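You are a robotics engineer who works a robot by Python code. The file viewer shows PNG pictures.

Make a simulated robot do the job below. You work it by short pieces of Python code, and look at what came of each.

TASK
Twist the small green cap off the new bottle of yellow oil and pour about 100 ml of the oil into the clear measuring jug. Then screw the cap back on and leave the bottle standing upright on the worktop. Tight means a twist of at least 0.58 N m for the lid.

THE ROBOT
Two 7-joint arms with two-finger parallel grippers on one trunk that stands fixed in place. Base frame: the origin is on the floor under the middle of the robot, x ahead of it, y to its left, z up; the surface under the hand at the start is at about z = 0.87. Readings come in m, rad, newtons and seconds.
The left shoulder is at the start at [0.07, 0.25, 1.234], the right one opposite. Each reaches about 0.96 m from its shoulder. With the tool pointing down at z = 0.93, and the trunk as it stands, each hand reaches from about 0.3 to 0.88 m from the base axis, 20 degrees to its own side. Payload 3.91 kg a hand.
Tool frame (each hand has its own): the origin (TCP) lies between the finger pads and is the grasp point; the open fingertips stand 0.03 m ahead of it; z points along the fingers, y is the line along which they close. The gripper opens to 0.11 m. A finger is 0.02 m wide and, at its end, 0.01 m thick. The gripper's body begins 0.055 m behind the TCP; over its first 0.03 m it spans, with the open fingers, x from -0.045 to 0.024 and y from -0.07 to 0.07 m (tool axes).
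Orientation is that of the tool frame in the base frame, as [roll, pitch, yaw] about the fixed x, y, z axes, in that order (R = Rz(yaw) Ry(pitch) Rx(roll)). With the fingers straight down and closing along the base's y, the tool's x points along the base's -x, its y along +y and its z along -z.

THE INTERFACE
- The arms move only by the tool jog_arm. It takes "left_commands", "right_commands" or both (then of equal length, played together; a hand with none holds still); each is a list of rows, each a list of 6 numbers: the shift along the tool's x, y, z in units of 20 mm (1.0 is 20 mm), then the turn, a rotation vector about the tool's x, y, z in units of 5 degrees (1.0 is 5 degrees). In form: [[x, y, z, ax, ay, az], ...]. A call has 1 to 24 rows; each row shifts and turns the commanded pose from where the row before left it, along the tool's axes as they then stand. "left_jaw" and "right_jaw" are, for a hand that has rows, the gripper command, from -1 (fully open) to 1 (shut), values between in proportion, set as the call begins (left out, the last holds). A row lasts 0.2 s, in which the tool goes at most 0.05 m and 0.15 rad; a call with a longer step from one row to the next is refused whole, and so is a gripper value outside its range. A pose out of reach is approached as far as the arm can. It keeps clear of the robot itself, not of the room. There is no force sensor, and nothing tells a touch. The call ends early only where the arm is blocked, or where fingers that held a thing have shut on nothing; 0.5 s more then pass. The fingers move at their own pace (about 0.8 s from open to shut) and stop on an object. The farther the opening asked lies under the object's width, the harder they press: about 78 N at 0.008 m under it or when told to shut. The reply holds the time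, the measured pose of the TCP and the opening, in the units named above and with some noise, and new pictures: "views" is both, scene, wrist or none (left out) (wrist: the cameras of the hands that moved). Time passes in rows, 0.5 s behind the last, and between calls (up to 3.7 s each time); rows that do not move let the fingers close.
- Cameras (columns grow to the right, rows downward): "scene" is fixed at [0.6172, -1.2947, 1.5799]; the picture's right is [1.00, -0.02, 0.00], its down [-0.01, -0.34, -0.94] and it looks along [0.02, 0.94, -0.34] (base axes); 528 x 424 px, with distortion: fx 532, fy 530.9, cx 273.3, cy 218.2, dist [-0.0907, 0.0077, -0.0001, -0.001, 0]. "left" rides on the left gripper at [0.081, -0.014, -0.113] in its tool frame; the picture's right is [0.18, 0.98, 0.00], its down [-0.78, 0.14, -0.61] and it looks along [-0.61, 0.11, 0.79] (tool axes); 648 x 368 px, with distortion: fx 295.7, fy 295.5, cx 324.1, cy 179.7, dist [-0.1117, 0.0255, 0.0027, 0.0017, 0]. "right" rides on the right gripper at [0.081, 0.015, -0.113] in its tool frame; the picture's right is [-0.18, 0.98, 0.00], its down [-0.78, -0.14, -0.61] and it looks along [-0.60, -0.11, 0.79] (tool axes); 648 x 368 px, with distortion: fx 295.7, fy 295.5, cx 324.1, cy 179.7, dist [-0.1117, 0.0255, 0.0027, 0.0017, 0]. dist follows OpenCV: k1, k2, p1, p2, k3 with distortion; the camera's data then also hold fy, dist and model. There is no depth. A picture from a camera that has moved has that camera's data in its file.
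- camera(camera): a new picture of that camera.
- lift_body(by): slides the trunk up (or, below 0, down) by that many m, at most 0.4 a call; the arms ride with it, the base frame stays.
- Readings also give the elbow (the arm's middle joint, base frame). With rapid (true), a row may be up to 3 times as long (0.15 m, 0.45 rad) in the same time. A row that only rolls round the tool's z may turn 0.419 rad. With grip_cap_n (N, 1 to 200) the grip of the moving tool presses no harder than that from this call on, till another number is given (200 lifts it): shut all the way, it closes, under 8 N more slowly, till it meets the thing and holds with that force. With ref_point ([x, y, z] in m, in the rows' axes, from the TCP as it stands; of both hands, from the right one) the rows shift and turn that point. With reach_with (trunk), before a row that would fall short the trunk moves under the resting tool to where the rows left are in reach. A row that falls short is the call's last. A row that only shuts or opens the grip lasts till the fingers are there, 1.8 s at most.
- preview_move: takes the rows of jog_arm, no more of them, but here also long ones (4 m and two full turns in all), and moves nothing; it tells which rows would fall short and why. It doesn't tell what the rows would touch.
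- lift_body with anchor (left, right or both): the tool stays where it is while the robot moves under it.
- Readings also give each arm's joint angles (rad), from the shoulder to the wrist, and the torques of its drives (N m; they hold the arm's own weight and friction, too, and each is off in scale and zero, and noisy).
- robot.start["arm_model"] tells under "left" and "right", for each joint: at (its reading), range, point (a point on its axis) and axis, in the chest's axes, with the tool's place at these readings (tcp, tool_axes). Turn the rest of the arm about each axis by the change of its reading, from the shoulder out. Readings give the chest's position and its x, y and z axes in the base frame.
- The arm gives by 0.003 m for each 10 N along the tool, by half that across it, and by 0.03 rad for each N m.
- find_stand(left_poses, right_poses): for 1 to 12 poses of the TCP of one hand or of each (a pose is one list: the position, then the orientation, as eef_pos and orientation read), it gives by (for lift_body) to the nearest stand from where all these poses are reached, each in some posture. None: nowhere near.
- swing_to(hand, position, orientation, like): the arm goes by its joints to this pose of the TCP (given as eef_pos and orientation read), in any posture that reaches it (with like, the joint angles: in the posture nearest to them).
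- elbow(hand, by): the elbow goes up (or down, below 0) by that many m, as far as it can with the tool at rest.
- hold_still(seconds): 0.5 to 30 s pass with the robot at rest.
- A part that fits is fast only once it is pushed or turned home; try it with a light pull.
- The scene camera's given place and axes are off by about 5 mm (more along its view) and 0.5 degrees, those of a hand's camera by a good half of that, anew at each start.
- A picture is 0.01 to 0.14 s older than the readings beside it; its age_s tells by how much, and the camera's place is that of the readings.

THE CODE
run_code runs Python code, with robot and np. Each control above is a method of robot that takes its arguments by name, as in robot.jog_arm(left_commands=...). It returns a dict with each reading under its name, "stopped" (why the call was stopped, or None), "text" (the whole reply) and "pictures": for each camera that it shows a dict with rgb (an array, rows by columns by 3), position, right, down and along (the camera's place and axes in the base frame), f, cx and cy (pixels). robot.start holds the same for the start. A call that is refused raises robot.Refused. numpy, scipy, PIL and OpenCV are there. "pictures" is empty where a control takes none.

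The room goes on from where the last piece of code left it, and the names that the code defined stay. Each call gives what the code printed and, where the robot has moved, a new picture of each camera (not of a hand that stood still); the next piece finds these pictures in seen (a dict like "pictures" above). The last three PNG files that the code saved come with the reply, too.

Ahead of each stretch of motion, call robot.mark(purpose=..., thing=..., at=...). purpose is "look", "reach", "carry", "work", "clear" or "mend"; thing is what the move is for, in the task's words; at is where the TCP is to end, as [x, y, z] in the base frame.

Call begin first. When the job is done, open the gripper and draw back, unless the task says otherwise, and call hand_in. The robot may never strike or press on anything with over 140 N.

Request:
begin()

```text
The code runs in /workdir/runs/start0.
time_s: 0.0
left_eef_pos: [0.4973, 0.0535, 1.3613]
left_orientation: [3.141, -0.001, -3.141]
left_gripper_width: 0.1102
left_joint angles: [1.972, 0.374, -1.234, 1.604, -1.143, 2.011, -1.749]
left_joint torques: [22.77, 0.43, 8.47, -1.98, -0.05, -0.27, 0.23]
left_elbow: [0.4172, 0.3783, 1.3898]
right_eef_pos: [0.495, -0.4236, 1.279]
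right_orientation: [3.139, 0.0, 3.141]
right_gripper_width: 0.1098
right_joint angles: [-0.264, 2.203, 0.466, 1.791, -0.951, 1.559, -2.691]
right_joint torques: [12.48, 14.61, 8.11, -5.18, 0.09, 0.01, 0.07]
right_elbow: [0.1498, -0.5696, 1.4655]
trunk travel left (down, up): [-0.669, 0.271]
chest position: [0.0041, -0.0007, 1.233]
chest axes: [[1.0, -0.0004, -0.0034], [0.0004, 1.0, 0.0012], [0.0034, -0.0012, 1.0]]
at 0 s; pictures: scene, right, left
```

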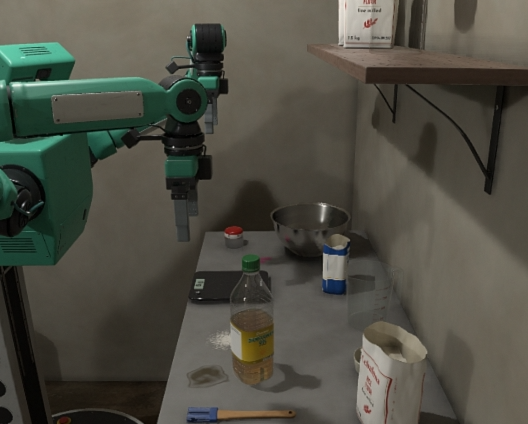

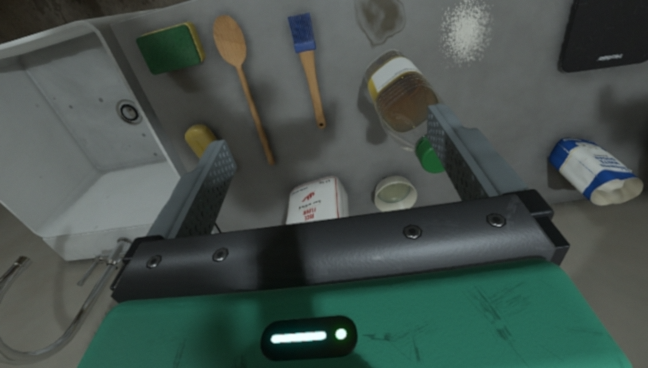

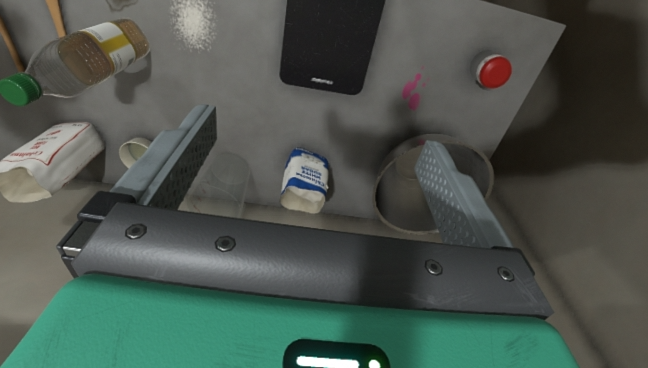

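```python
from PIL import Image
import cv2
S=robot.start
print(S.keys())
for k,v in S['pictures'].items():
    print(k,{a:b for a,b in v.items() if a!='rgb'})
print(S['arm_model'])
def sv(rgb,name,box=None,s=3):
    im=Image.fromarray(rgb)
    if box: im=im.crop(box)
    im=im.resize((int(im.width*s),int(im.height*s)),Image.LANCZOS)
    im.save(name)
sv(S['pictures']['scene']['rgb'],'a.png',(150,180,470,424),4)
sv(S['pictures']['left']['rgb'],'b.png',None,2.3)
sv(S['pictures']['right']['rgb'],'c.png',None,2.3)
```

```text
dict_keys(['stopped', 'text', 'time_s', 'left_eef_pos', 'left_orientation', 'left_gripper_width', 'left_joint angles', 'left_joint torques', 'left_elbow', 'right_eef_pos', 'right_orientation', 'right_gripper_width', 'right_joint angles', 'right_joint torques', 'right_elbow', 'trunk travel left (down, up)', 'chest position', 'chest axes', 'pictures', 'arm_model'])
scene {'position': array([ 0.6172, -1.2947,  1.5799]), 'right': array([ 0.9998, -0.0212,  0.    ]), 'down': array([-0.0073, -0.3436, -0.9391]), 'along': array([ 0.0199,  0.9389, -0.3437]), 'f': 532.0, 'cx': 273.3, 'cy': 218.2, 'fy': 530.9, 'dist': array([-0.0907,  0.0077, -0.0001, -0.001 ,  0.    ]), 'model': 'radial', 'age_s': 0.121}
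right {'position': array([ 0.4145, -0.409 ,  1.3932]), 'right': array([1.786e-01, 9.839e-01, 4.000e-04]), 'down': array([ 0.7769, -0.1413,  0.6136]), 'along': array([ 0.6037, -0.1093, -0.7897]), 'f': 295.7, 'cx': 324.1, 'cy': 179.7, 'fy': 295.5, 'dist': array([-0.1117,  0.0255,  0.0027,  0.0017,  0.    ]), 'model': 'radial', 'age_s': 0.049}
left {'position': array([0.4174, 0.0401, 1.4729]), 'right': array([-1.773e-01,  9.841e-01, -2.000e-04]), 'down': array([0.776 , 0.1399, 0.615 ]), 'along': array([ 0.6053,  0.109 , -0.7886]), 'f': 295.7, 'cx': 324.1, 'cy': 179.7, 'fy': 295.5, 'dist': array([-0.1117,  0.0255,  0.0027,  0.0017,  0.    ]), 'model': 'radial', 'age_s': 0.046}
{'left': {'at': [1.97205, 0.37298, -1.23465, 1.60378, -1.14319, 2.00975, -1.74969], 'range': [[-1.15192, 2.96706], [-0.40143, 2.56563], [-2.56563, 2.56563], [0.03491, 2.51327], [-2.86234, 2.86234], [-2.00713, 2.00713], [-3.00197, 3.00197]], 'point': [[0.0658, 0.1759, 0.0003], [0.0658, 0.2515, 0.0003], [0.1685, 0.2952, 0.0442], [0.412, 0.3798, 0.1555], [0.4479, 0.2811, 0.2137], [0.4877, 0.0571, 0.3212], [0.488, 0.0571, 0.2662]], 'axis': [[0.0, -1.0, 0.0012], [-0.3936, 0.0011, 0.9193], [-0.8561, -0.3648, -0.3661], [0.4821, -0.3082, -0.8201], [-0.158, 0.8902, -0.4274], [0.9841, 0.1776, 0.006], [-0.0064, 0.0015, 1.0]], 'slides': [False, False, False, False, False, False, False], 'tcp': [0.4889, 0.0569, 0.1312], 'tool_axes': [[-1.0, 0.0004, -0.0064], [0.0004, 1.0, -0.0015], [0.0064, -0.0015, -1.0]]}, 'right': {'at': [-0.26285, 2.20226, 0.46635, 1.79123, -0.95051, 1.55928, -2.69077], 'range': [[-1.15192, 2.96706], [-0.40143, 2.56563], [-2.56563, 2.56563], [0.03491, 2.51327], [-2.86234, 2.86234], [-2.00713, 2.00713], [-3.00197, 3.00197]], 'point': [[0.0658, -0.1729, 0.0008], [0.0658, -0.2485, 0.0009], [0.084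, -0.3453, 0.0694], [0.1455, -0.5658, 0.2319], [0.2592, -0.5288, 0.2428], [0.4857, -0.4193, 0.2411], [0.486, -0.4193, 0.1861]], 'axis': [[0.0, -1.0, 0.0012], [-0.9665, 0.0003, 0.2565], [0.1514, -0.8064, 0.5716], [-0.2496, 0.5283, 0.8115], [0.9002, 0.4354, -0.0067], [-0.4355, 0.9002, -0.0037], [0.0059, -0.0012, -1.0]], 'slides': [False, False, False, False, False, False, False], 'tcp': [0.4868, -0.4195, 0.0511], 'tool_axes': [[-1.0, 0.0002, -0.0059], [0.0002, 1.0, -0.0012], [0.0059, -0.0012, -1.0]]}}
at 0 s; pictures: a.png, b.png, c.png
```

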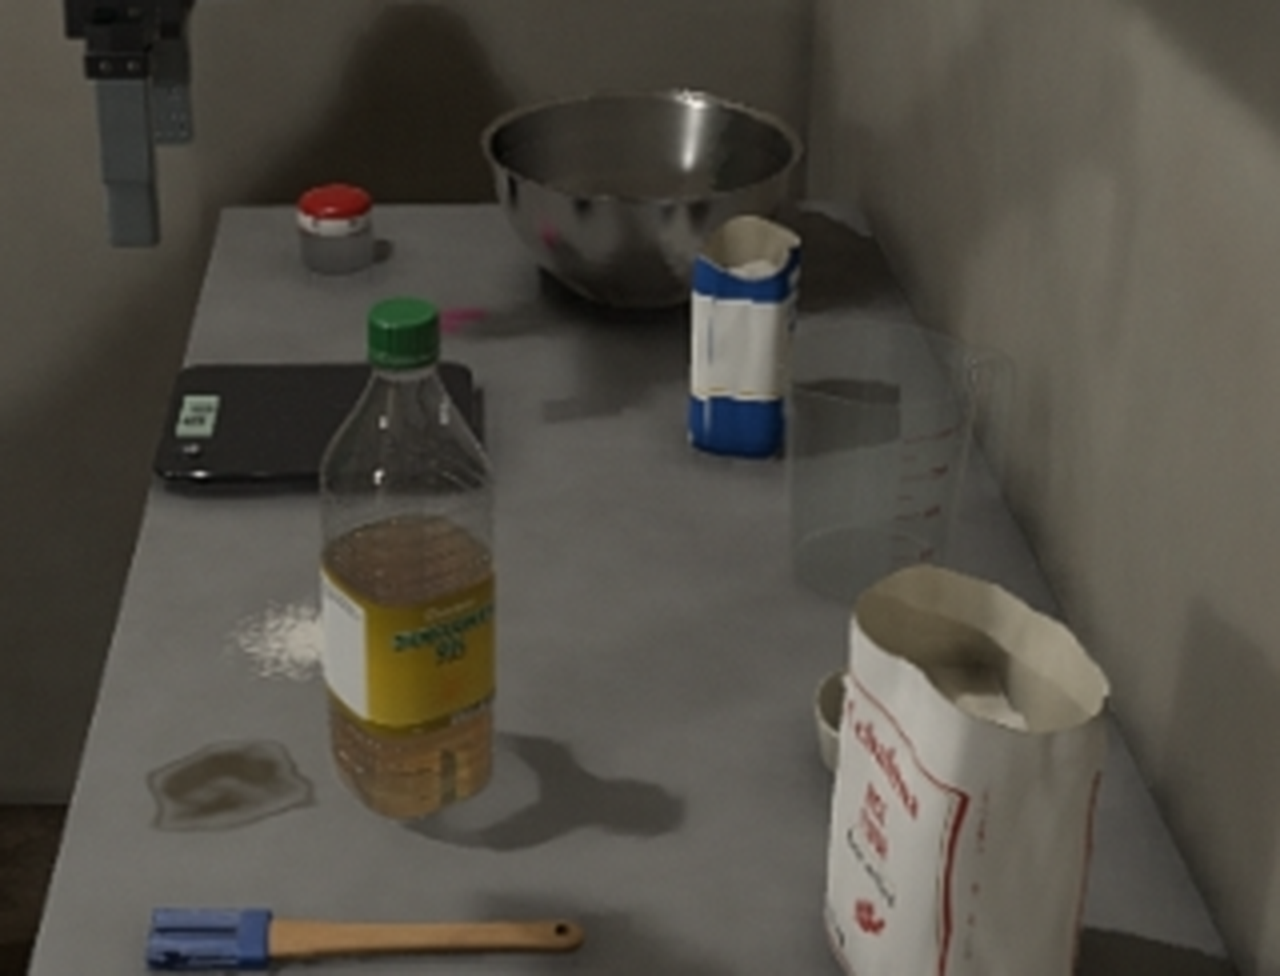

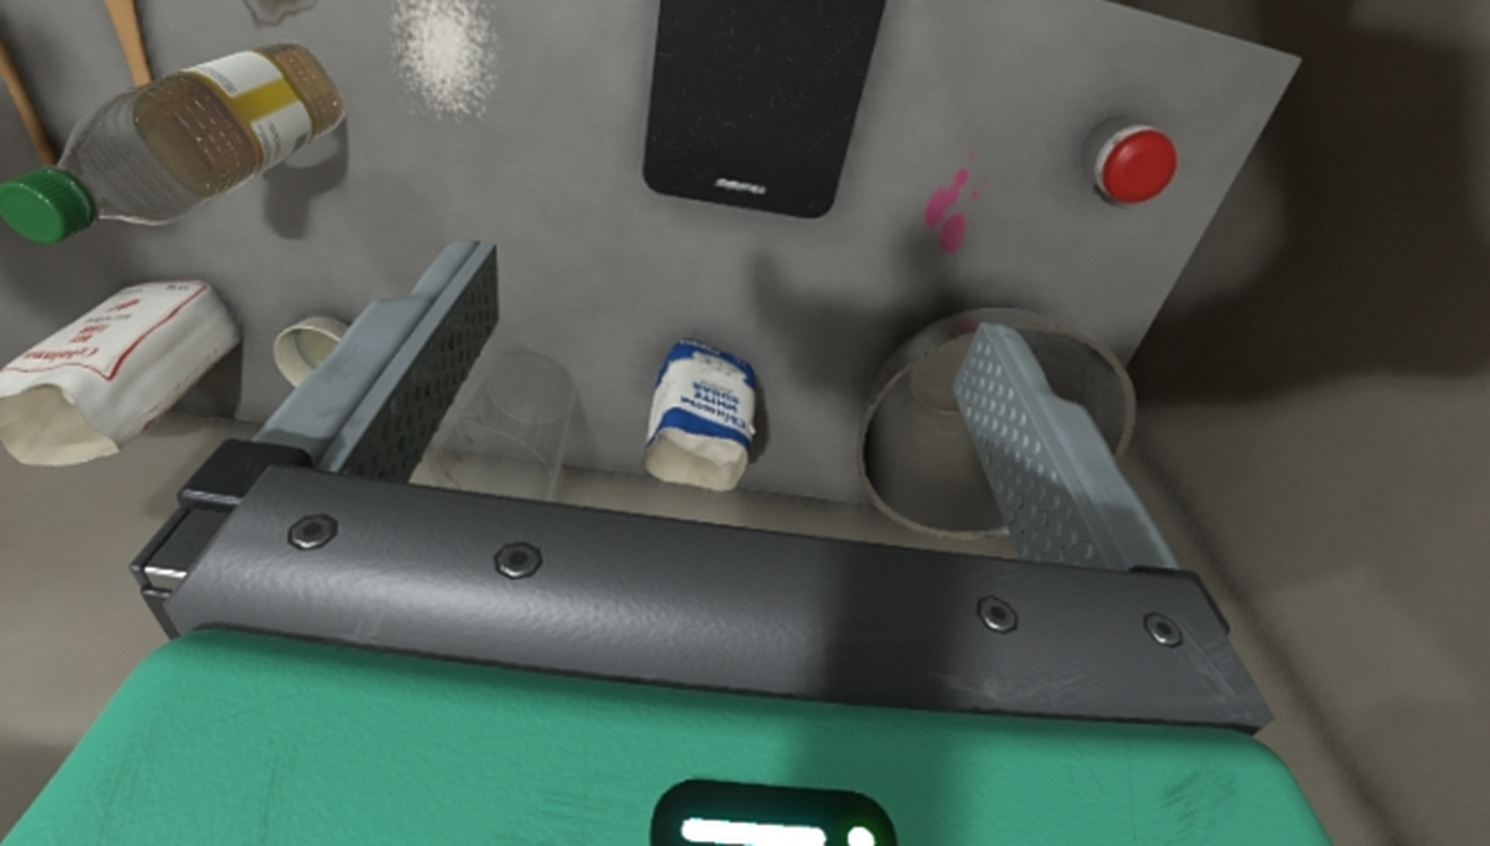

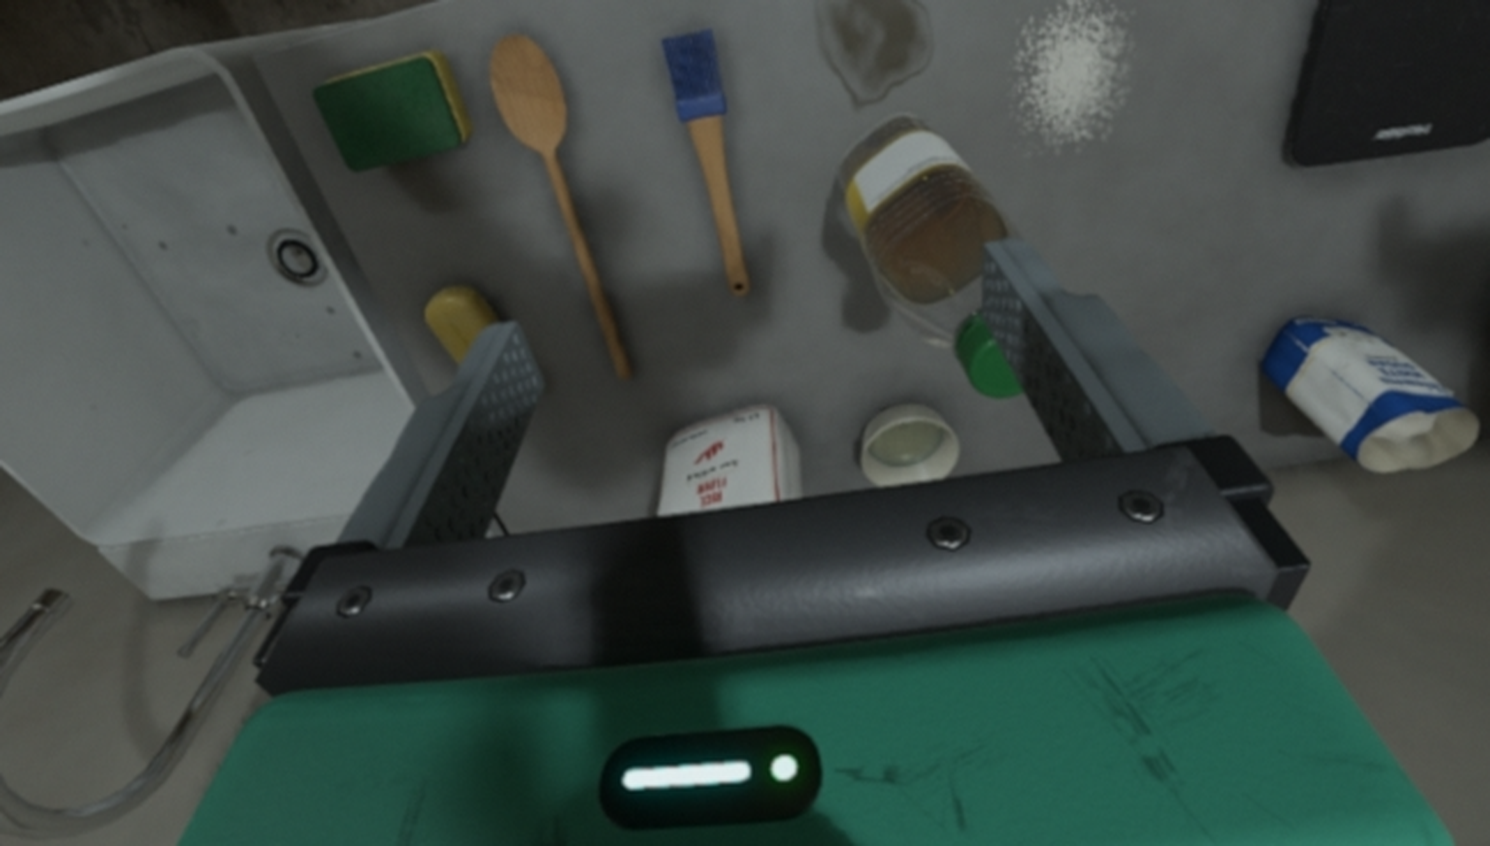

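```python
from scipy.spatial.transform import Rotation as Rot
from PIL import ImageDraw
np.set_printoptions(precision=4,suppress=True)
def KD(c): return np.array([[c['f'],0,c['cx']],[0,c.get('fy',c['f']),c['cy']],[0,0,1.]]),np.array(c['dist'],float)
def RC(c): return np.stack([c['right'],c['down'],c['along']],1)
def ray(c,u,v):
    K,D=KD(c)
    p=cv2.undistortPointsIter(np.array([[[u,v]]],float),K,D,None,None,(3,100,1e-9))[0,0]
    d=RC(c)@np.array([p[0],p[1],1]);return np.array(c['position']),d/np.linalg.norm(d)
def proj(c,P):
    P=np.atleast_2d(np.array(P,float));K,D=KD(c)
    q=(P-c['position'])@RC(c)
    return cv2.projectPoints(q.reshape(-1,1,3),np.zeros(3),np.zeros(3),K,D)[0][:,0]
def onz(c,u,v,z):
    o,d=ray(c,u,v);return o+d*(z-o[2])/d[2]
def tri(rs):
    A=np.zeros((3,3));b=np.zeros(3)
    for o,d in rs:
        M=np.eye(3)-np.outer(d,d);A+=M;b+=M@o
    p=np.linalg.solve(A,b)
    return p,[float(np.linalg.norm(np.cross(p-o,d))) for o,d in rs]
def avg(cam,n=8):
    ims=[]
    for i in range(n):
        r=robot.camera(camera=cam);c=r['pictures'][cam];ims.append(c['rgb'].astype(float))
    c=dict(c);c['rgb']=np.mean(ims,0).round().astype(np.uint8);c['f32']=np.mean(ims,0);return c
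r=robot.camera(camera='scene');print(r['text'])
r=robot.camera(camera='scene');print(r['text'])
```

```text
taken
taken
at 0 s; pictures: none, as the robot has not moved
```

```python
C0={k:avg(k,10) for k in ['scene','left','right']}
def zoom(c,name,box,s=6,pts=None,gain=1,lines=None,grid=10,lo=None,hi=None):
    a=c['f32'] if 'f32' in c else c['rgb'].astype(float)
    if lo is not None: a=(a-lo)/(hi-lo)*255
    a=np.clip(a*gain,0,255).astype(np.uint8)
    im=Image.fromarray(a).crop(box);im=im.resize((int(im.width*s),int(im.height*s)),Image.BICUBIC)
    d=ImageDraw.Draw(im)
    f=lambda p:((p[0]-box[0]+.5)*s,(p[1]-box[1]+.5)*s)
    if grid:
        for x in range((box[0]//grid+1)*grid,box[2],grid):
            X=f((x,0))[0];d.line([(X,0),(X,8)],fill='yellow');d.text((X-8,9),str(x),fill='yellow')
        for y in range((box[1]//grid+1)*grid,box[3],grid):
            Y=f((0,y))[1];d.line([(0,Y),(8,Y)],fill='yellow');d.text((10,Y-5),str(y),fill='yellow')
    if pts is not None:
        for p in pts:
            X,Y=f(p);d.ellipse([X-1.5,Y-1.5,X+1.5,Y+1.5],fill='red')
    if lines is not None:
        for l in lines: d.line([f(p) for p in l],fill='cyan')
    im.save(name)
zoom(C0['scene'],'a.png',(205,245,305,395),8,gain=1.3)
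zoom(C0['scene'],'b.png',(330,245,420,345),11,lo=40,hi=150)
zoom(C0['left'],'c.png',(0,0,170,120),8,gain=1.2)
```

```text
at 0 s; pictures: a.png, b.png, c.png
```

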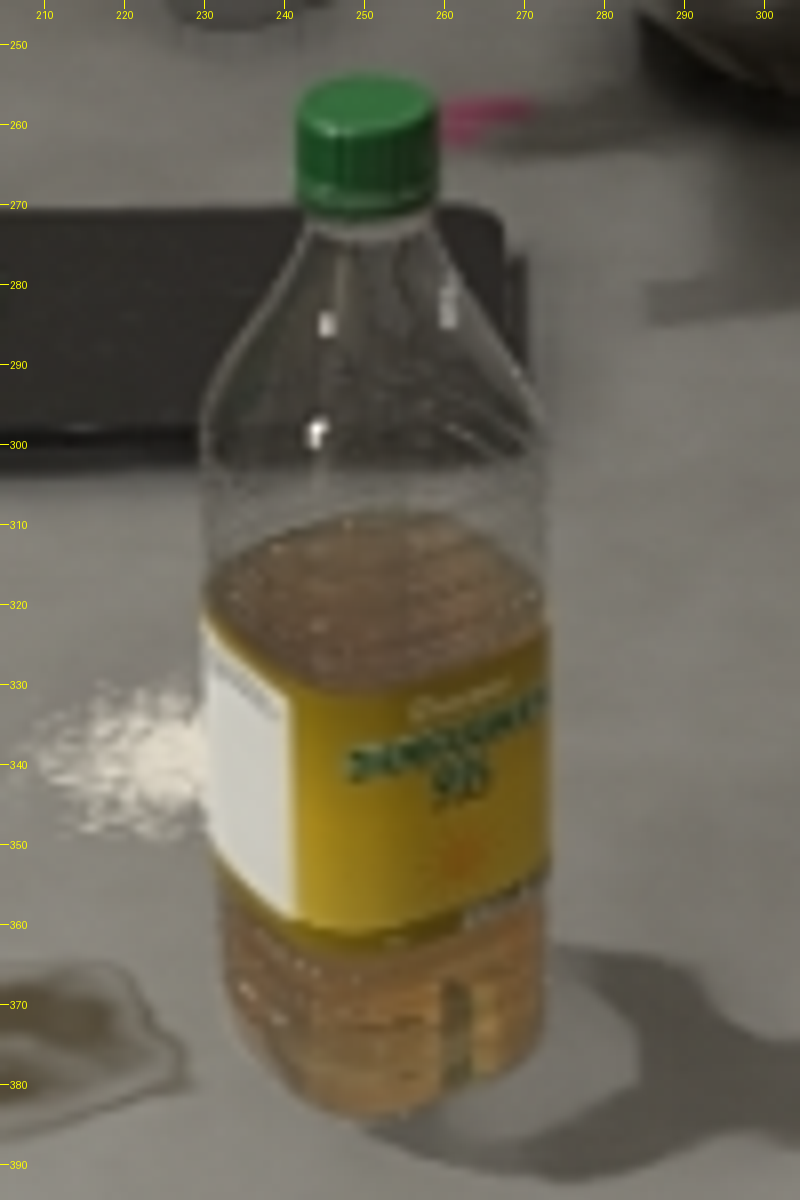

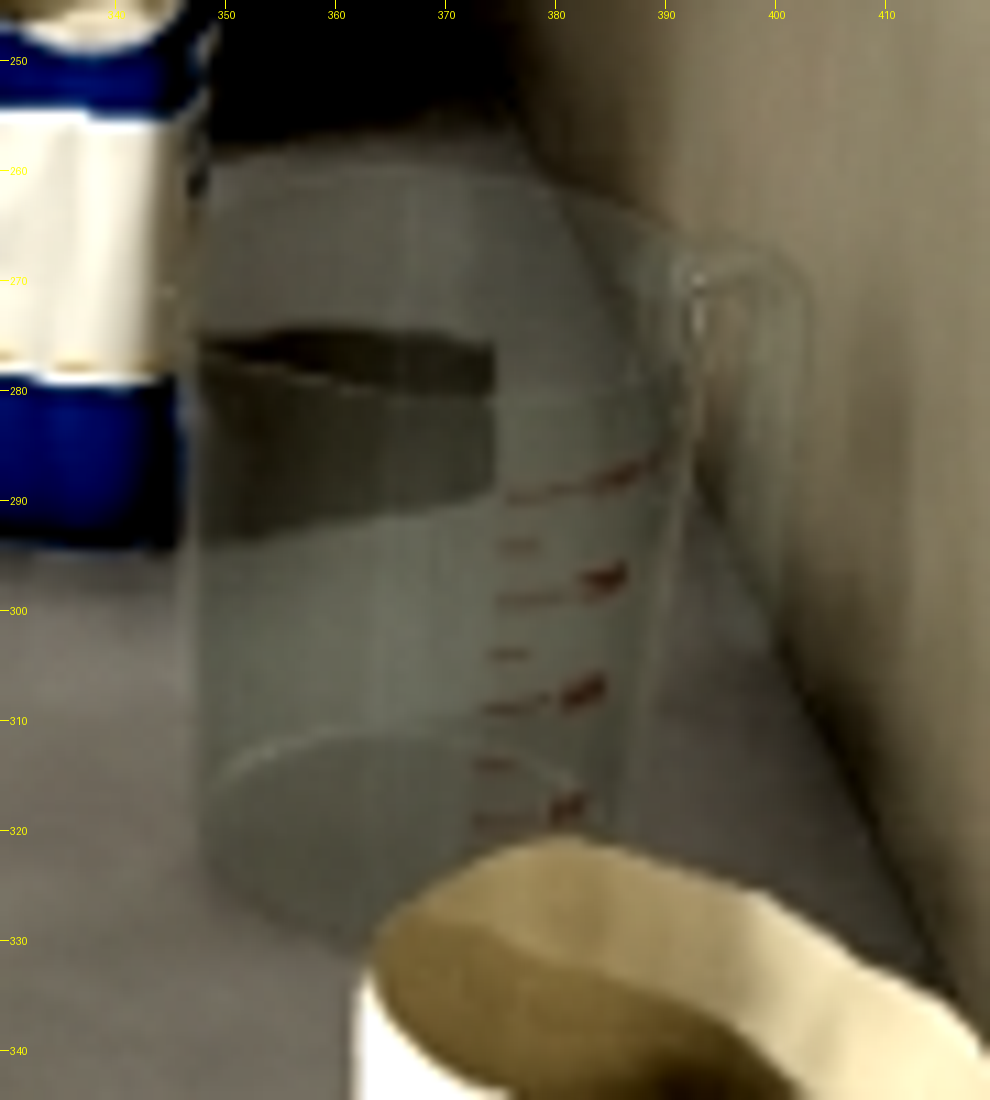

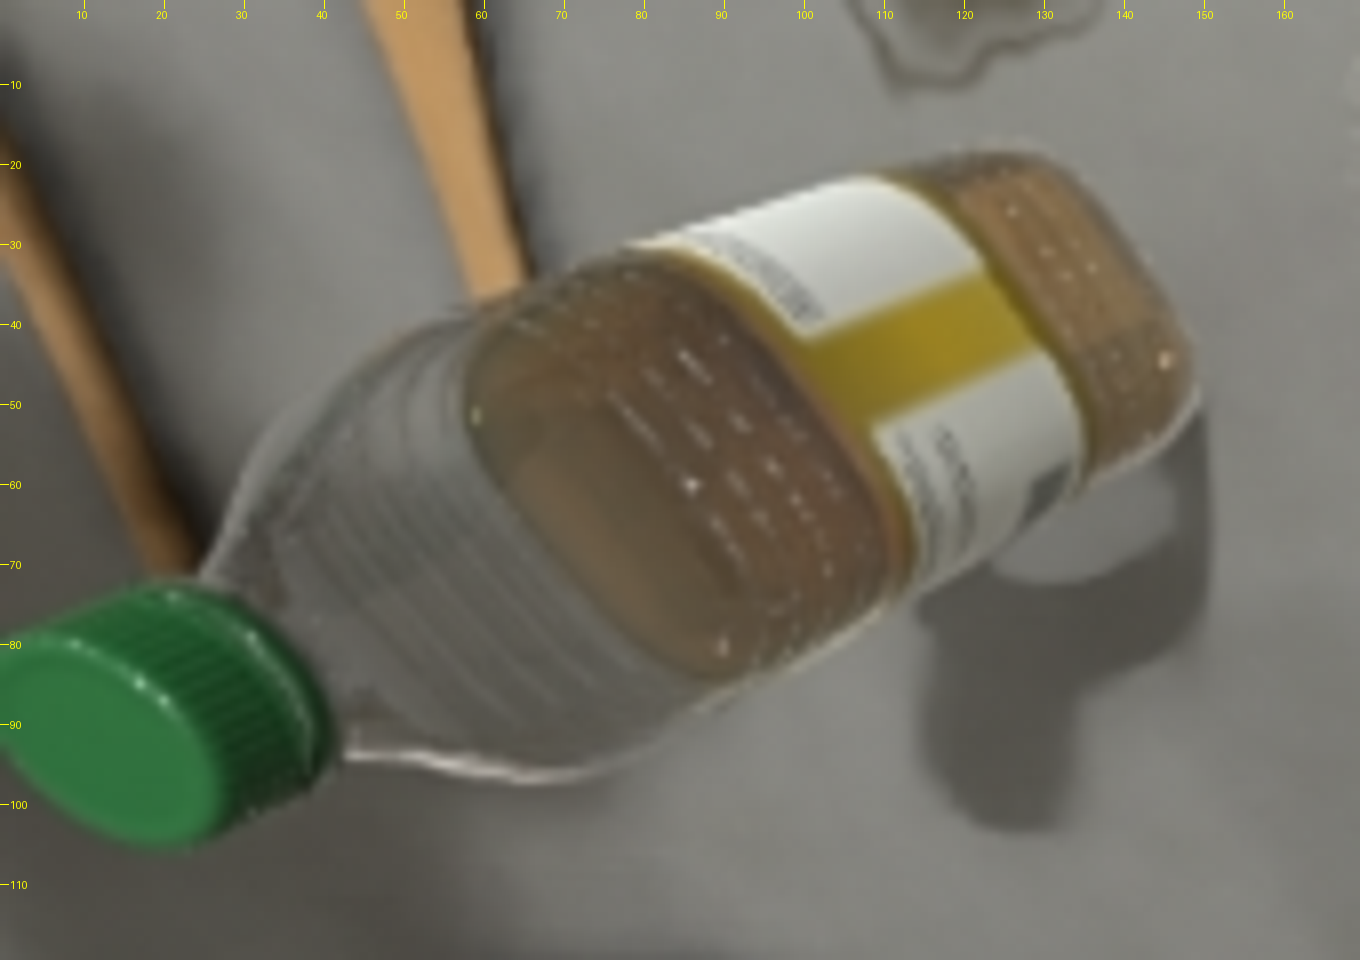

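```python
zoom(C0['right'],'a.png',(350,40,470,185),7,gain=1.6)
zoom(C0['left'],'b.png',(160,130,280,230),9,lo=60,hi=170)
sc,L,Rr=C0['scene'],C0['left'],C0['right']
print('cap top',tri([ray(sc,250.2,257.5),ray(L,13,92.5)]))
print('brush hole',tri([ray(sc,150+563/4-.5,180+931/4-.5),ray(Rr,738/2.3-.5,287/2.3-.5)]))
print('red lid',tri([ray(sc,150+334/4-.5,180+198/4-.5),ray(L,1142/2.3-.5,165/2.3-.5)]))
print('pink',tri([ray(sc,150+470/4-.5,180+316/4-.5),ray(L,951/2.3-.5,233/2.3-.5)]))
print('corner',tri([ray(sc,150+222/4-.5,180+207/4-.5),ray(L,1301/2.3-.5,60/2.3-.5)]))
print('flour',tri([ray(Rr,1071/2.3-.5,70/2.3-.5),ray(L,443/2.3-.5,45/2.3-.5)]))
for n,p in dict(jugbase=(366,321.5),cup=(360,368),flour=(357,415),flour2=(360,420),sugar=(335,293),scale=(190,301),scale2=(270,272),edge=(160,415),edge2=(205,232),wall=(415,330),wall2=(380,262)).items(): print(n,onz(sc,*p,0.87))
```

```text
cap top (array([ 0.5956, -0.3268,  1.1441]), [0.0041188691788524, 0.0041188691788525056])
brush hole (array([ 0.6711, -0.4644,  0.8746]), [0.003694545801796784, 0.0036945458017968347])
red lid (array([0.5186, 0.3885, 0.9266]), [0.002551646720898203, 0.002551646720897913])
pink (array([0.6313, 0.2754, 0.8668]), [0.001310182327705545, 0.0013101823277054882])
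corner (array([0.4106, 0.5211, 0.8671]), [0.005091890839251396, 0.005091890839251277])
flour (array([ 0.544 , -0.1923,  0.8682]), [4.513798785588921e-05, 4.513798785607836e-05])
jugbase [ 0.8781 -0.1271  0.87  ]
cup [ 0.8291 -0.3223  0.87  ]
flour [ 0.7975 -0.4739  0.87  ]
flour2 [ 0.8009 -0.4883  0.87  ]
sugar [0.8187 0.0282 0.87  ]
scale [ 0.417  -0.0096  0.87  ]
scale2 [0.6382 0.1676 0.87  ]
edge [ 0.4146 -0.4665  0.87  ]
edge2 [0.4074 0.5038 0.87  ]
wall [ 0.9929 -0.1718  0.87  ]
wall2 [0.9891 0.2313 0.87  ]
at 0 s; pictures: a.png, b.png
```

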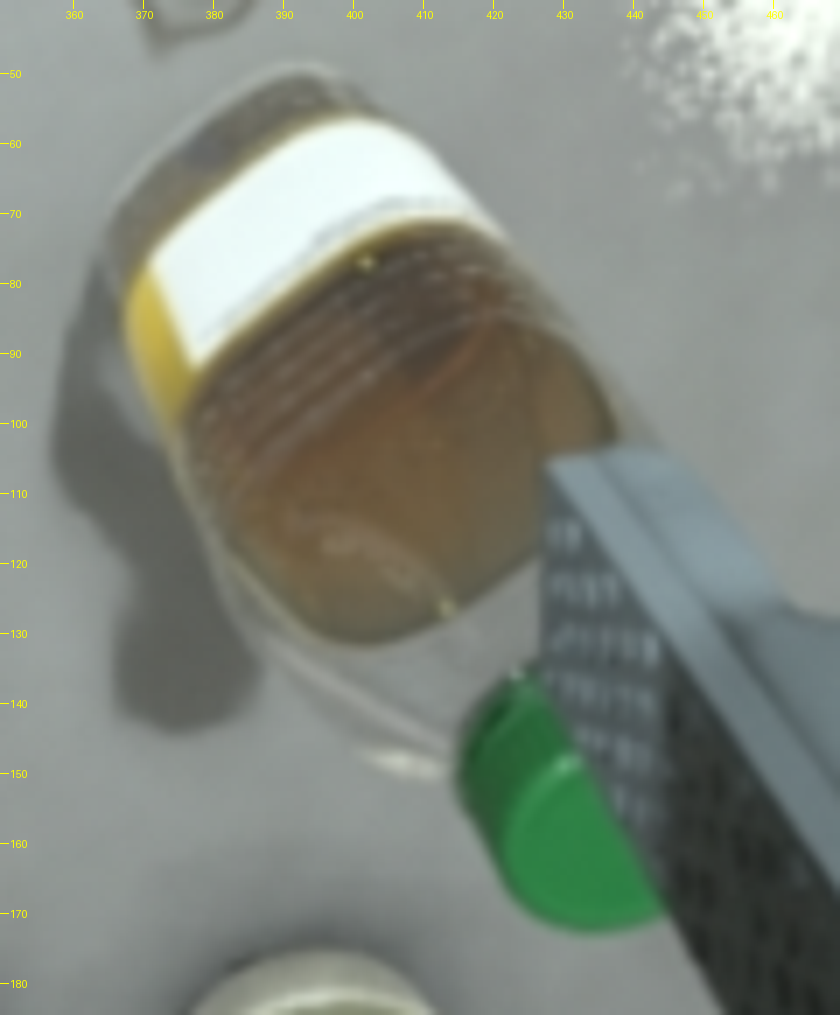

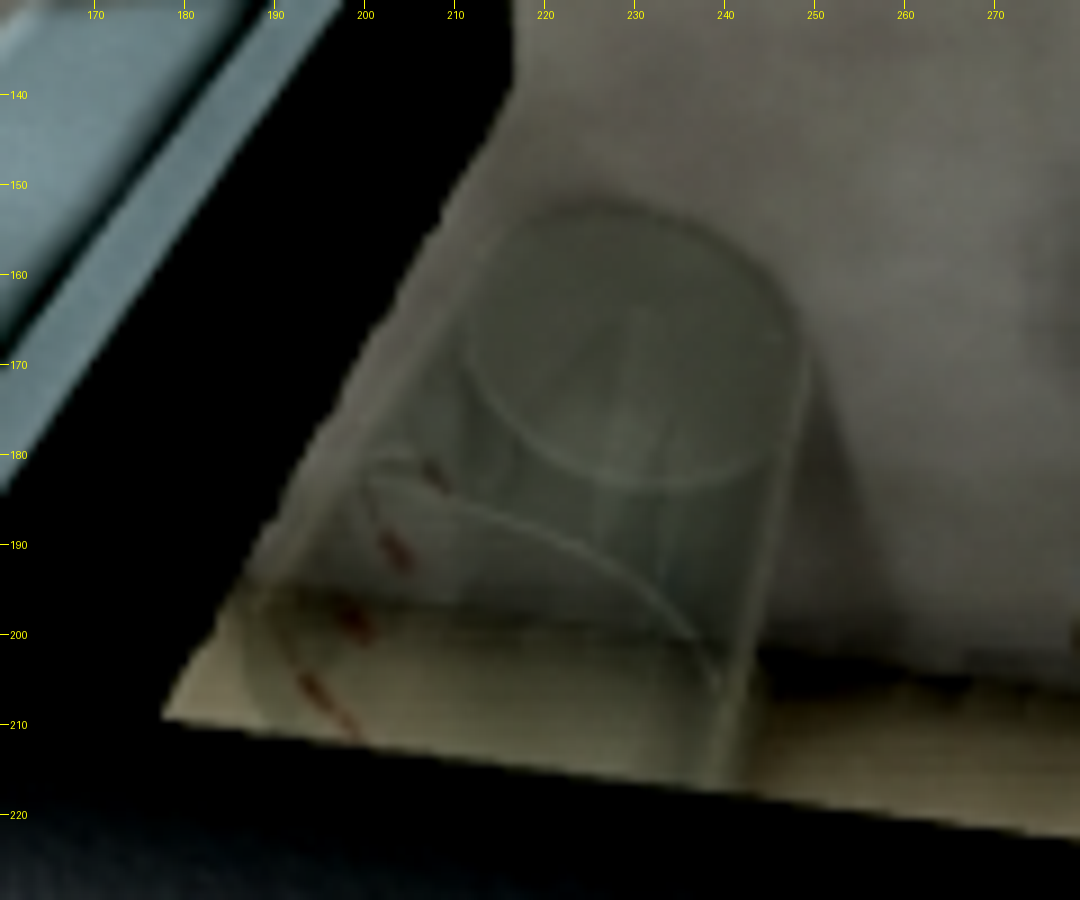

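```python
from scipy.optimize import least_squares
print('cap LR',tri([ray(Rr,434.5,159.7),ray(L,13,92.5)]))
print('cap SR',tri([ray(Rr,434.5,159.7),ray(sc,250.2,257.5)]))
print('cap 3',tri([ray(Rr,434.5,159.7),ray(sc,250.2,257.5),ray(L,13,92.5)]))
def zp(box,s,pts): return [(box[0]+x/s-.5,box[1]+y/s-.5) for x,y in pts]
# liquid surface edge points
pS=zp((205,245),8,[(205,595),(230,562),(280,535),(340,517),(400,511),(450,516),(490,540),(525,570),(543,595)])
pL=zp((0,0),8,[(480,350),(465,400),(476,450),(520,515),(570,580),(620,637),(670,672),(710,682)])
pR=zp((350,40),7,[(232,550),(265,590),(310,630),(360,646),(410,636),(470,607),(530,570),(615,425),(590,375),(550,335),(500,318),(450,330)])
for z in (0.99,1.0,1.01,1.02):
    print(z)
    for c,p in ((sc,pS),(L,pL),(Rr,pR)):
        P=np.array([onz(c,*q,z)[:2] for q in p]);print(P.T)
import matplotlib; matplotlib.use('Agg')
```

```text
cap LR (array([ 0.5997, -0.3272,  1.1442]), [0.000302127025611174, 0.0003021270256111026])
cap SR (array([ 0.5941, -0.3295,  1.1461]), [0.0032151376438173964, 0.003215137643817488])
cap 3 (array([ 0.5965, -0.3275,  1.1447]), [0.002028803580079765, 0.005048910286962359, 0.00329826293667846])
0.99
[[ 0.5462  0.552   0.565   0.5811  0.5976  0.6114  0.6223  0.6316  0.6362]
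 [-0.3065 -0.2894 -0.2752 -0.2657 -0.2627 -0.2657 -0.279  -0.2951 -0.3082]]
[[ 0.5824  0.5934  0.604   0.6172  0.6306  0.6426  0.6494  0.6506]
 [-0.3749 -0.3818 -0.3829 -0.3773 -0.3701 -0.3622 -0.3525 -0.3434]]
[[ 0.6232  0.634   0.6455  0.6514  0.6507  0.6457  0.6387  0.6075  0.5955
   0.5855  0.5803  0.5813]
 [-0.3576 -0.3512 -0.3419 -0.3311 -0.32   -0.3067 -0.2937 -0.2763 -0.2819
  -0.2903 -0.3004 -0.3106]]
1.0
[[ 0.5474  0.5531  0.5659  0.5817  0.5979  0.6115  0.6222  0.6313  0.6359]
 [-0.3232 -0.3064 -0.2925 -0.2831 -0.2802 -0.2831 -0.2962 -0.3121 -0.3249]]
[[ 0.579   0.5898  0.6001  0.6131  0.6262  0.6379  0.6446  0.6458]
 [-0.3663 -0.373  -0.3741 -0.3687 -0.3617 -0.3538 -0.3443 -0.3355]]
[[ 0.618   0.6285  0.6398  0.6455  0.6449  0.6399  0.6331  0.6027  0.591
   0.5813  0.5762  0.5771]
 [-0.3589 -0.3526 -0.3436 -0.333  -0.3222 -0.3093 -0.2965 -0.2796 -0.285
  -0.2932 -0.3031 -0.313 ]]
1.01
[[ 0.5486  0.5542  0.5667  0.5823  0.5983  0.6116  0.6221  0.6311  0.6355]
 [-0.34   -0.3235 -0.3097 -0.3005 -0.2977 -0.3006 -0.3134 -0.329  -0.3417]]
[[ 0.5756  0.5861  0.5962  0.6089  0.6218  0.6332  0.6398  0.641 ]
 [-0.3577 -0.3643 -0.3653 -0.36   -0.3532 -0.3455 -0.3362 -0.3275]]
[[ 0.6128  0.6231  0.634   0.6396  0.639   0.6342  0.6276  0.5979  0.5865
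   0.577   0.5721  0.573 ]
 [-0.3602 -0.354  -0.3452 -0.3349 -0.3244 -0.3118 -0.2994 -0.2829 -0.2882
  -0.2962 -0.3058 -0.3155]]
1.02
[[ 0.5498  0.5553  0.5676  0.583   0.5986  0.6117  0.622   0.6309  0.6352]
 [-0.3568 -0.3405 -0.327  -0.318  -0.3151 -0.318  -0.3306 -0.346  -0.3584]]
[[ 0.5722  0.5825  0.5924  0.6048  0.6174  0.6286  0.635   0.6362]
 [-0.3491 -0.3556 -0.3566 -0.3514 -0.3447 -0.3372 -0.3281 -0.3196]]
[[ 0.6076  0.6176  0.6283  0.6338  0.6331  0.6285  0.622   0.5931  0.582
   0.5728  0.568   0.5689]
 [-0.3615 -0.3555 -0.3469 -0.3369 -0.3266 -0.3143 -0.3022 -0.2862 -0.2913
  -0.2991 -0.3085 -0.3179]]
Traceback (most recent call last):
  File "code5", line 15, in <module>
    import matplotlib; matplotlib.use('Agg')
    ^^^^^^^^^^^^^^^^^
ModuleNotFoundError: No module named 'matplotlib'
at 0 s; pictures: none, as the robot has not moved
```

```python
labS_top=zp((205,245),8,[(207,612),(235,645),(275,678),(330,695),(390,689),(450,670),(510,645),(545,620)])
labS_bot=zp((205,245),8,[(220,885),(255,915),(300,943),(350,953),(410,944),(470,923),(530,895)])
labL_top=zp((0,0),8,[(650,250),(700,265),(750,305),(800,360),(850,430),(890,495),(905,550),(897,590)])
labL_bot=zp((0,0),8,[(900,178),(950,210),(995,265),(1040,325),(1080,385),(1095,430),(1090,470)])
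labR_top=zp((350,40),7,[(186,430),(200,385),(240,345),(300,300),(360,262),(420,235),(470,236)])
labR_bot=zp((350,40),7,[(124,320),(135,270),(175,225),(240,170),(300,128),(345,114),(390,122)])
def sup(P,cx,cy,a,b,n,yaw):
    d=P[:,:2]-[cx,cy];c,s=np.cos(yaw),np.sin(yaw)
    u=d@[c,s];v=d@[-s,c];r=np.hypot(u,v)
    k=(np.abs(u/a)**n+np.abs(v/b)**n)**(1/n)
    return r-r/k
def res(x):
    cx,cy,a,b,n,yaw,zl,zt,zb,sx,sz,t=x;out=[]
    s2=dict(sc);s2['position']=sc['position']+[sx,0,sz]
    for z,dd,ps in ((zl,t,(pS,pL,pR)),(zt,0,(labS_top,labL_top,labR_top)),(zb,0,(labS_bot,labL_bot,labR_bot))):
        for c,p in zip((s2,L,Rr),ps):
            out+=list(sup(np.array([onz(c,*q,z) for q in p]),cx,cy,a-dd,b-dd,n,yaw))
    out+=[(cx-.5997)*1,(cy+.3272)*1]
    out+=list((proj(s2,[.5997,-.3272,1.1442])[0]-[250.2,257.5])*.002)
    return np.array(out)*1000
f=least_squares(res,[.6,-.327,.04,.04,3.5,.5,1.02,1.0,.92,0,0,.001],x_scale=[.01,.01,.01,.01,1,.1,.01,.01,.01,.01,.01,.01])
print(f.x,np.degrees(f.x[5]),np.std(f.fun));BX=f.x
def supc(cx,cy,a,b,n,yaw,z,N=80):
    t=np.linspace(0,2*np.pi,N);r=(np.abs(np.cos(t)/a)**n+np.abs(np.sin(t)/b)**n)**(-1/n)
    return np.stack([cx+r*np.cos(t+yaw),cy+r*np.sin(t+yaw),np.full(N,z)],1)
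def circ(cx,cy,r,z): return supc(cx,cy,r,r,2,0,z)
SOFF=np.array([BX[9],0,BX[10]])
def fix(c):
    c=dict(c);c['position']=np.array(c['position'])+SOFF;return c
s2=fix(sc)
cur=[supc(*BX[:6],z) for z in (.868,BX[6],BX[7],BX[8],1.06)]+[circ(BX[0],BX[1],.0178,z) for z in (1.1442,1.121)]
zoom(s2,'a.png',(205,245,305,395),8,gain=1.3,lines=[proj(s2,c) for c in cur])
zoom(L,'b.png',(0,0,170,120),8,gain=1.2,lines=[proj(L,c) for c in cur])
zoom(Rr,'c.png',(350,40,470,185),7,gain=1.6,lines=[proj(Rr,c) for c in cur])
```

```text
[ 0.6006 -0.3256  0.047   0.0468  1.4981 -0.1696  1.0087  1.0046  0.9261
  0.0091  0.005   0.0052] -9.717044643314527 1.9503920177739087
at 0 s; pictures: a.png, b.png, c.png
```

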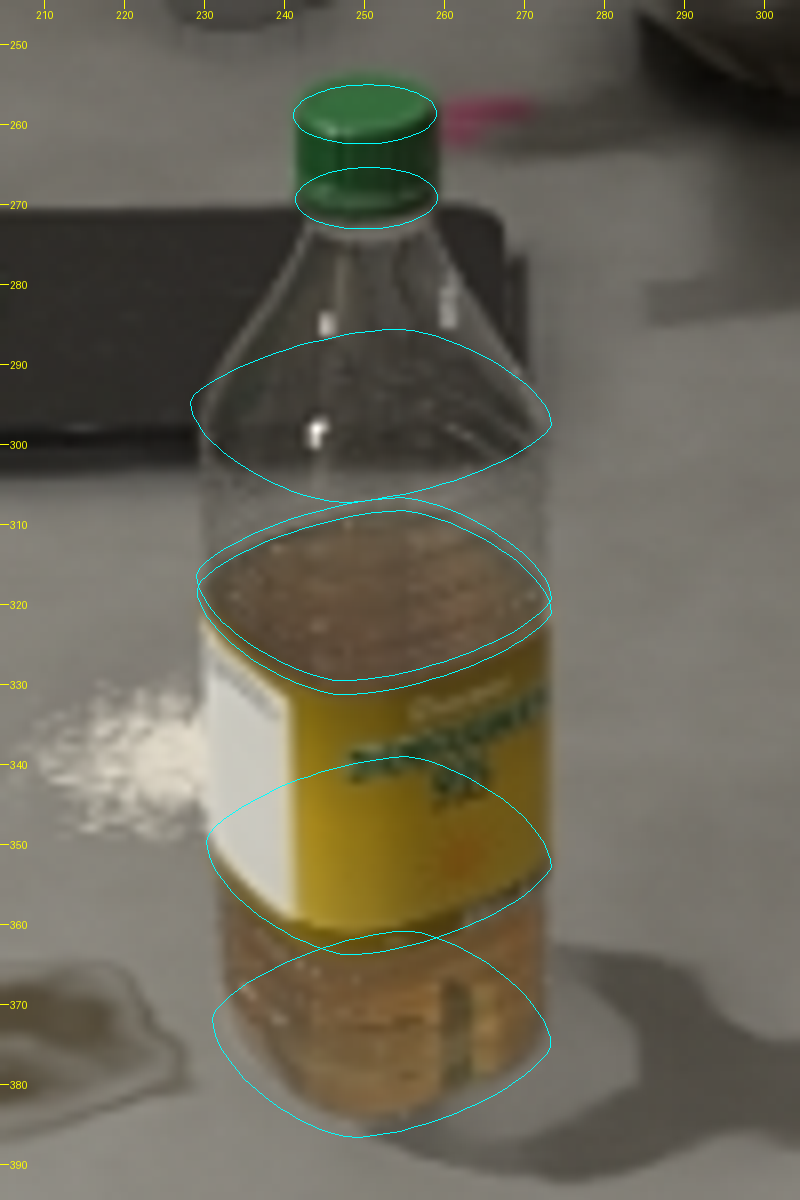

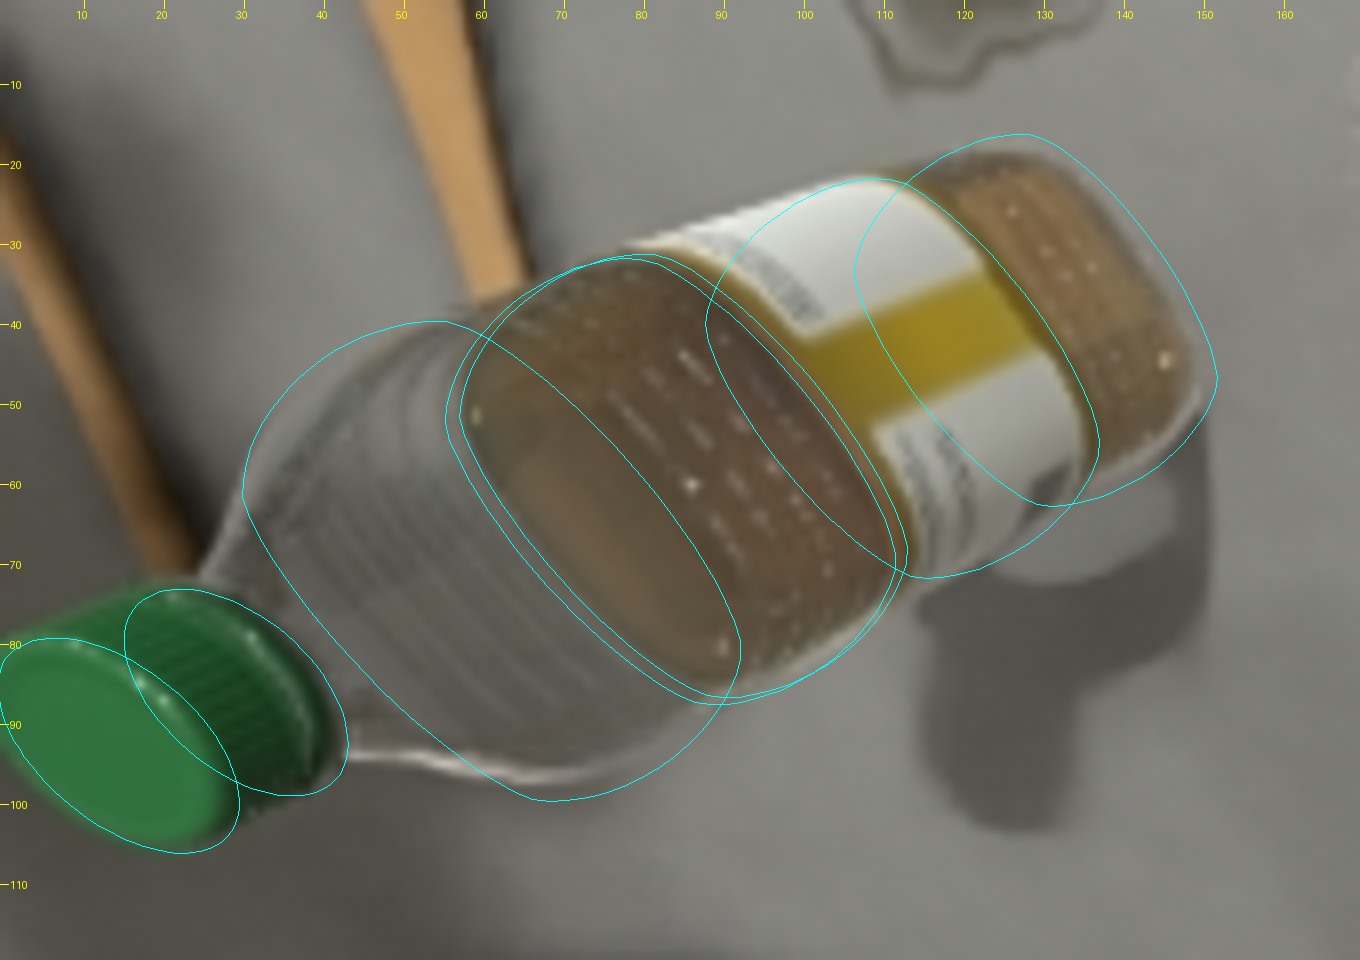

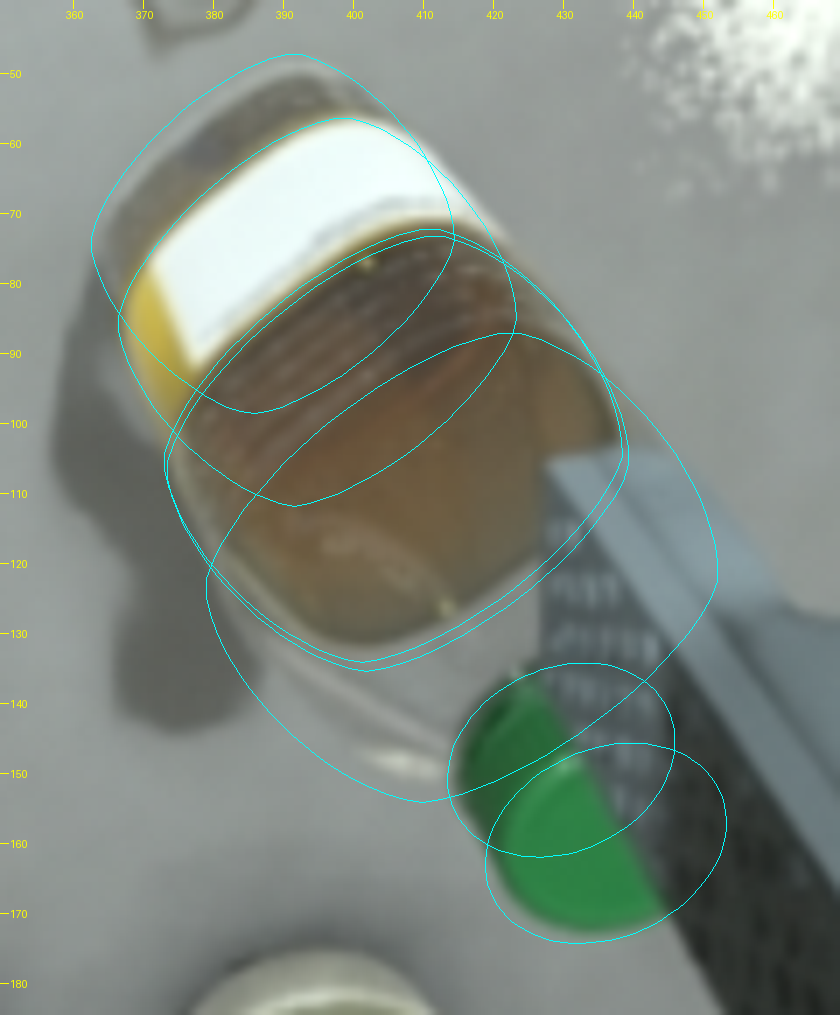

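```python
pR=pR[:9]
f=least_squares(res,[.6,-.327,.04,.04,3.5,.62,1.01,1.0,.926,0.008,0.003,.001],x_scale=[.01,.01,.01,.01,1,.1,.01,.01,.01,.01,.01,.01],bounds=([0,-1,0,0,2.2,0,0,0,0,-1,-1,0],[1,0,1,1,8,1.5,2,2,2,1,1,.01]))
print(f.x,np.degrees(f.x[5]),np.std(f.fun));BX=f.x
SOFF=np.array([BX[9],0,BX[10]]);s2=fix(sc)
cur=[supc(*BX[:6],z) for z in (.868,BX[7],BX[8])]+[supc(BX[0],BX[1],BX[2]-BX[11],BX[3]-BX[11],BX[4],BX[5],BX[6])]+[circ(BX[0],BX[1],.017,z) for z in (1.1442,1.123)]
zoom(s2,'a.png',(205,245,305,395),8,gain=1.3,lines=[proj(s2,c) for c in cur])
# jug
jbS=zp((330,245),11,[(215,790),(260,755),(320,737),(400,733),(480,745),(550,775),(205,870),(250,910),(330,945)])
jbL=zp((160,130),9,[(465,340),(490,250),(550,212),(620,205),(700,225),(770,280),(802,350),(780,445),(720,480),(640,488),(560,462),(495,410)])
jtS=zp((330,245),11,[(220,205),(290,172),(380,163),(470,168),(560,188),(640,220),(680,270),(675,345),(620,385),(500,402),(400,395)])
jtL=zp((160,130),9,[(560,535),(620,568),(680,622),(715,680),(722,720),(255,600),(242,650),(255,710)])
def rj(x):
    cx,cy,rb,rt,zt=x;o=[]
    for c,p,z,r in ((s2,jbS,.872,rb),(L,jbL,.872,rb),(s2,jtS,zt,rt),(L,jtL,zt,rt)):
        P=np.array([onz(c,*q,z) for q in p]);o+=list(np.hypot(P[:,0]-cx,P[:,1]-cy)-r)
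    return np.array(o)*1000
g=least_squares(rj,[.88,-.12,.045,.055,1.02],x_scale=.01);print(g.x,np.std(g.fun));JX=g.x
cur=[circ(JX[0],JX[1],JX[2],.872),circ(JX[0],JX[1],JX[3],JX[4])]
zoom(s2,'b.png',(330,245,420,345),11,lo=40,hi=150,lines=[proj(s2,c) for c in cur])
zoom(L,'c.png',(160,130,280,230),9,lo=60,hi=170,lines=[proj(L,c) for c in cur])
```

```text
[ 0.5994 -0.325   0.04    0.0392  3.201   0.5541  1.0066  1.0032  0.9245
  0.0081  0.0051  0.0009] 31.746061918169637 0.9581464390454236
[ 0.8862 -0.118   0.049   0.0599  1.0169] 1.589827048741575
at 0 s; pictures: a.png, b.png, c.png
```

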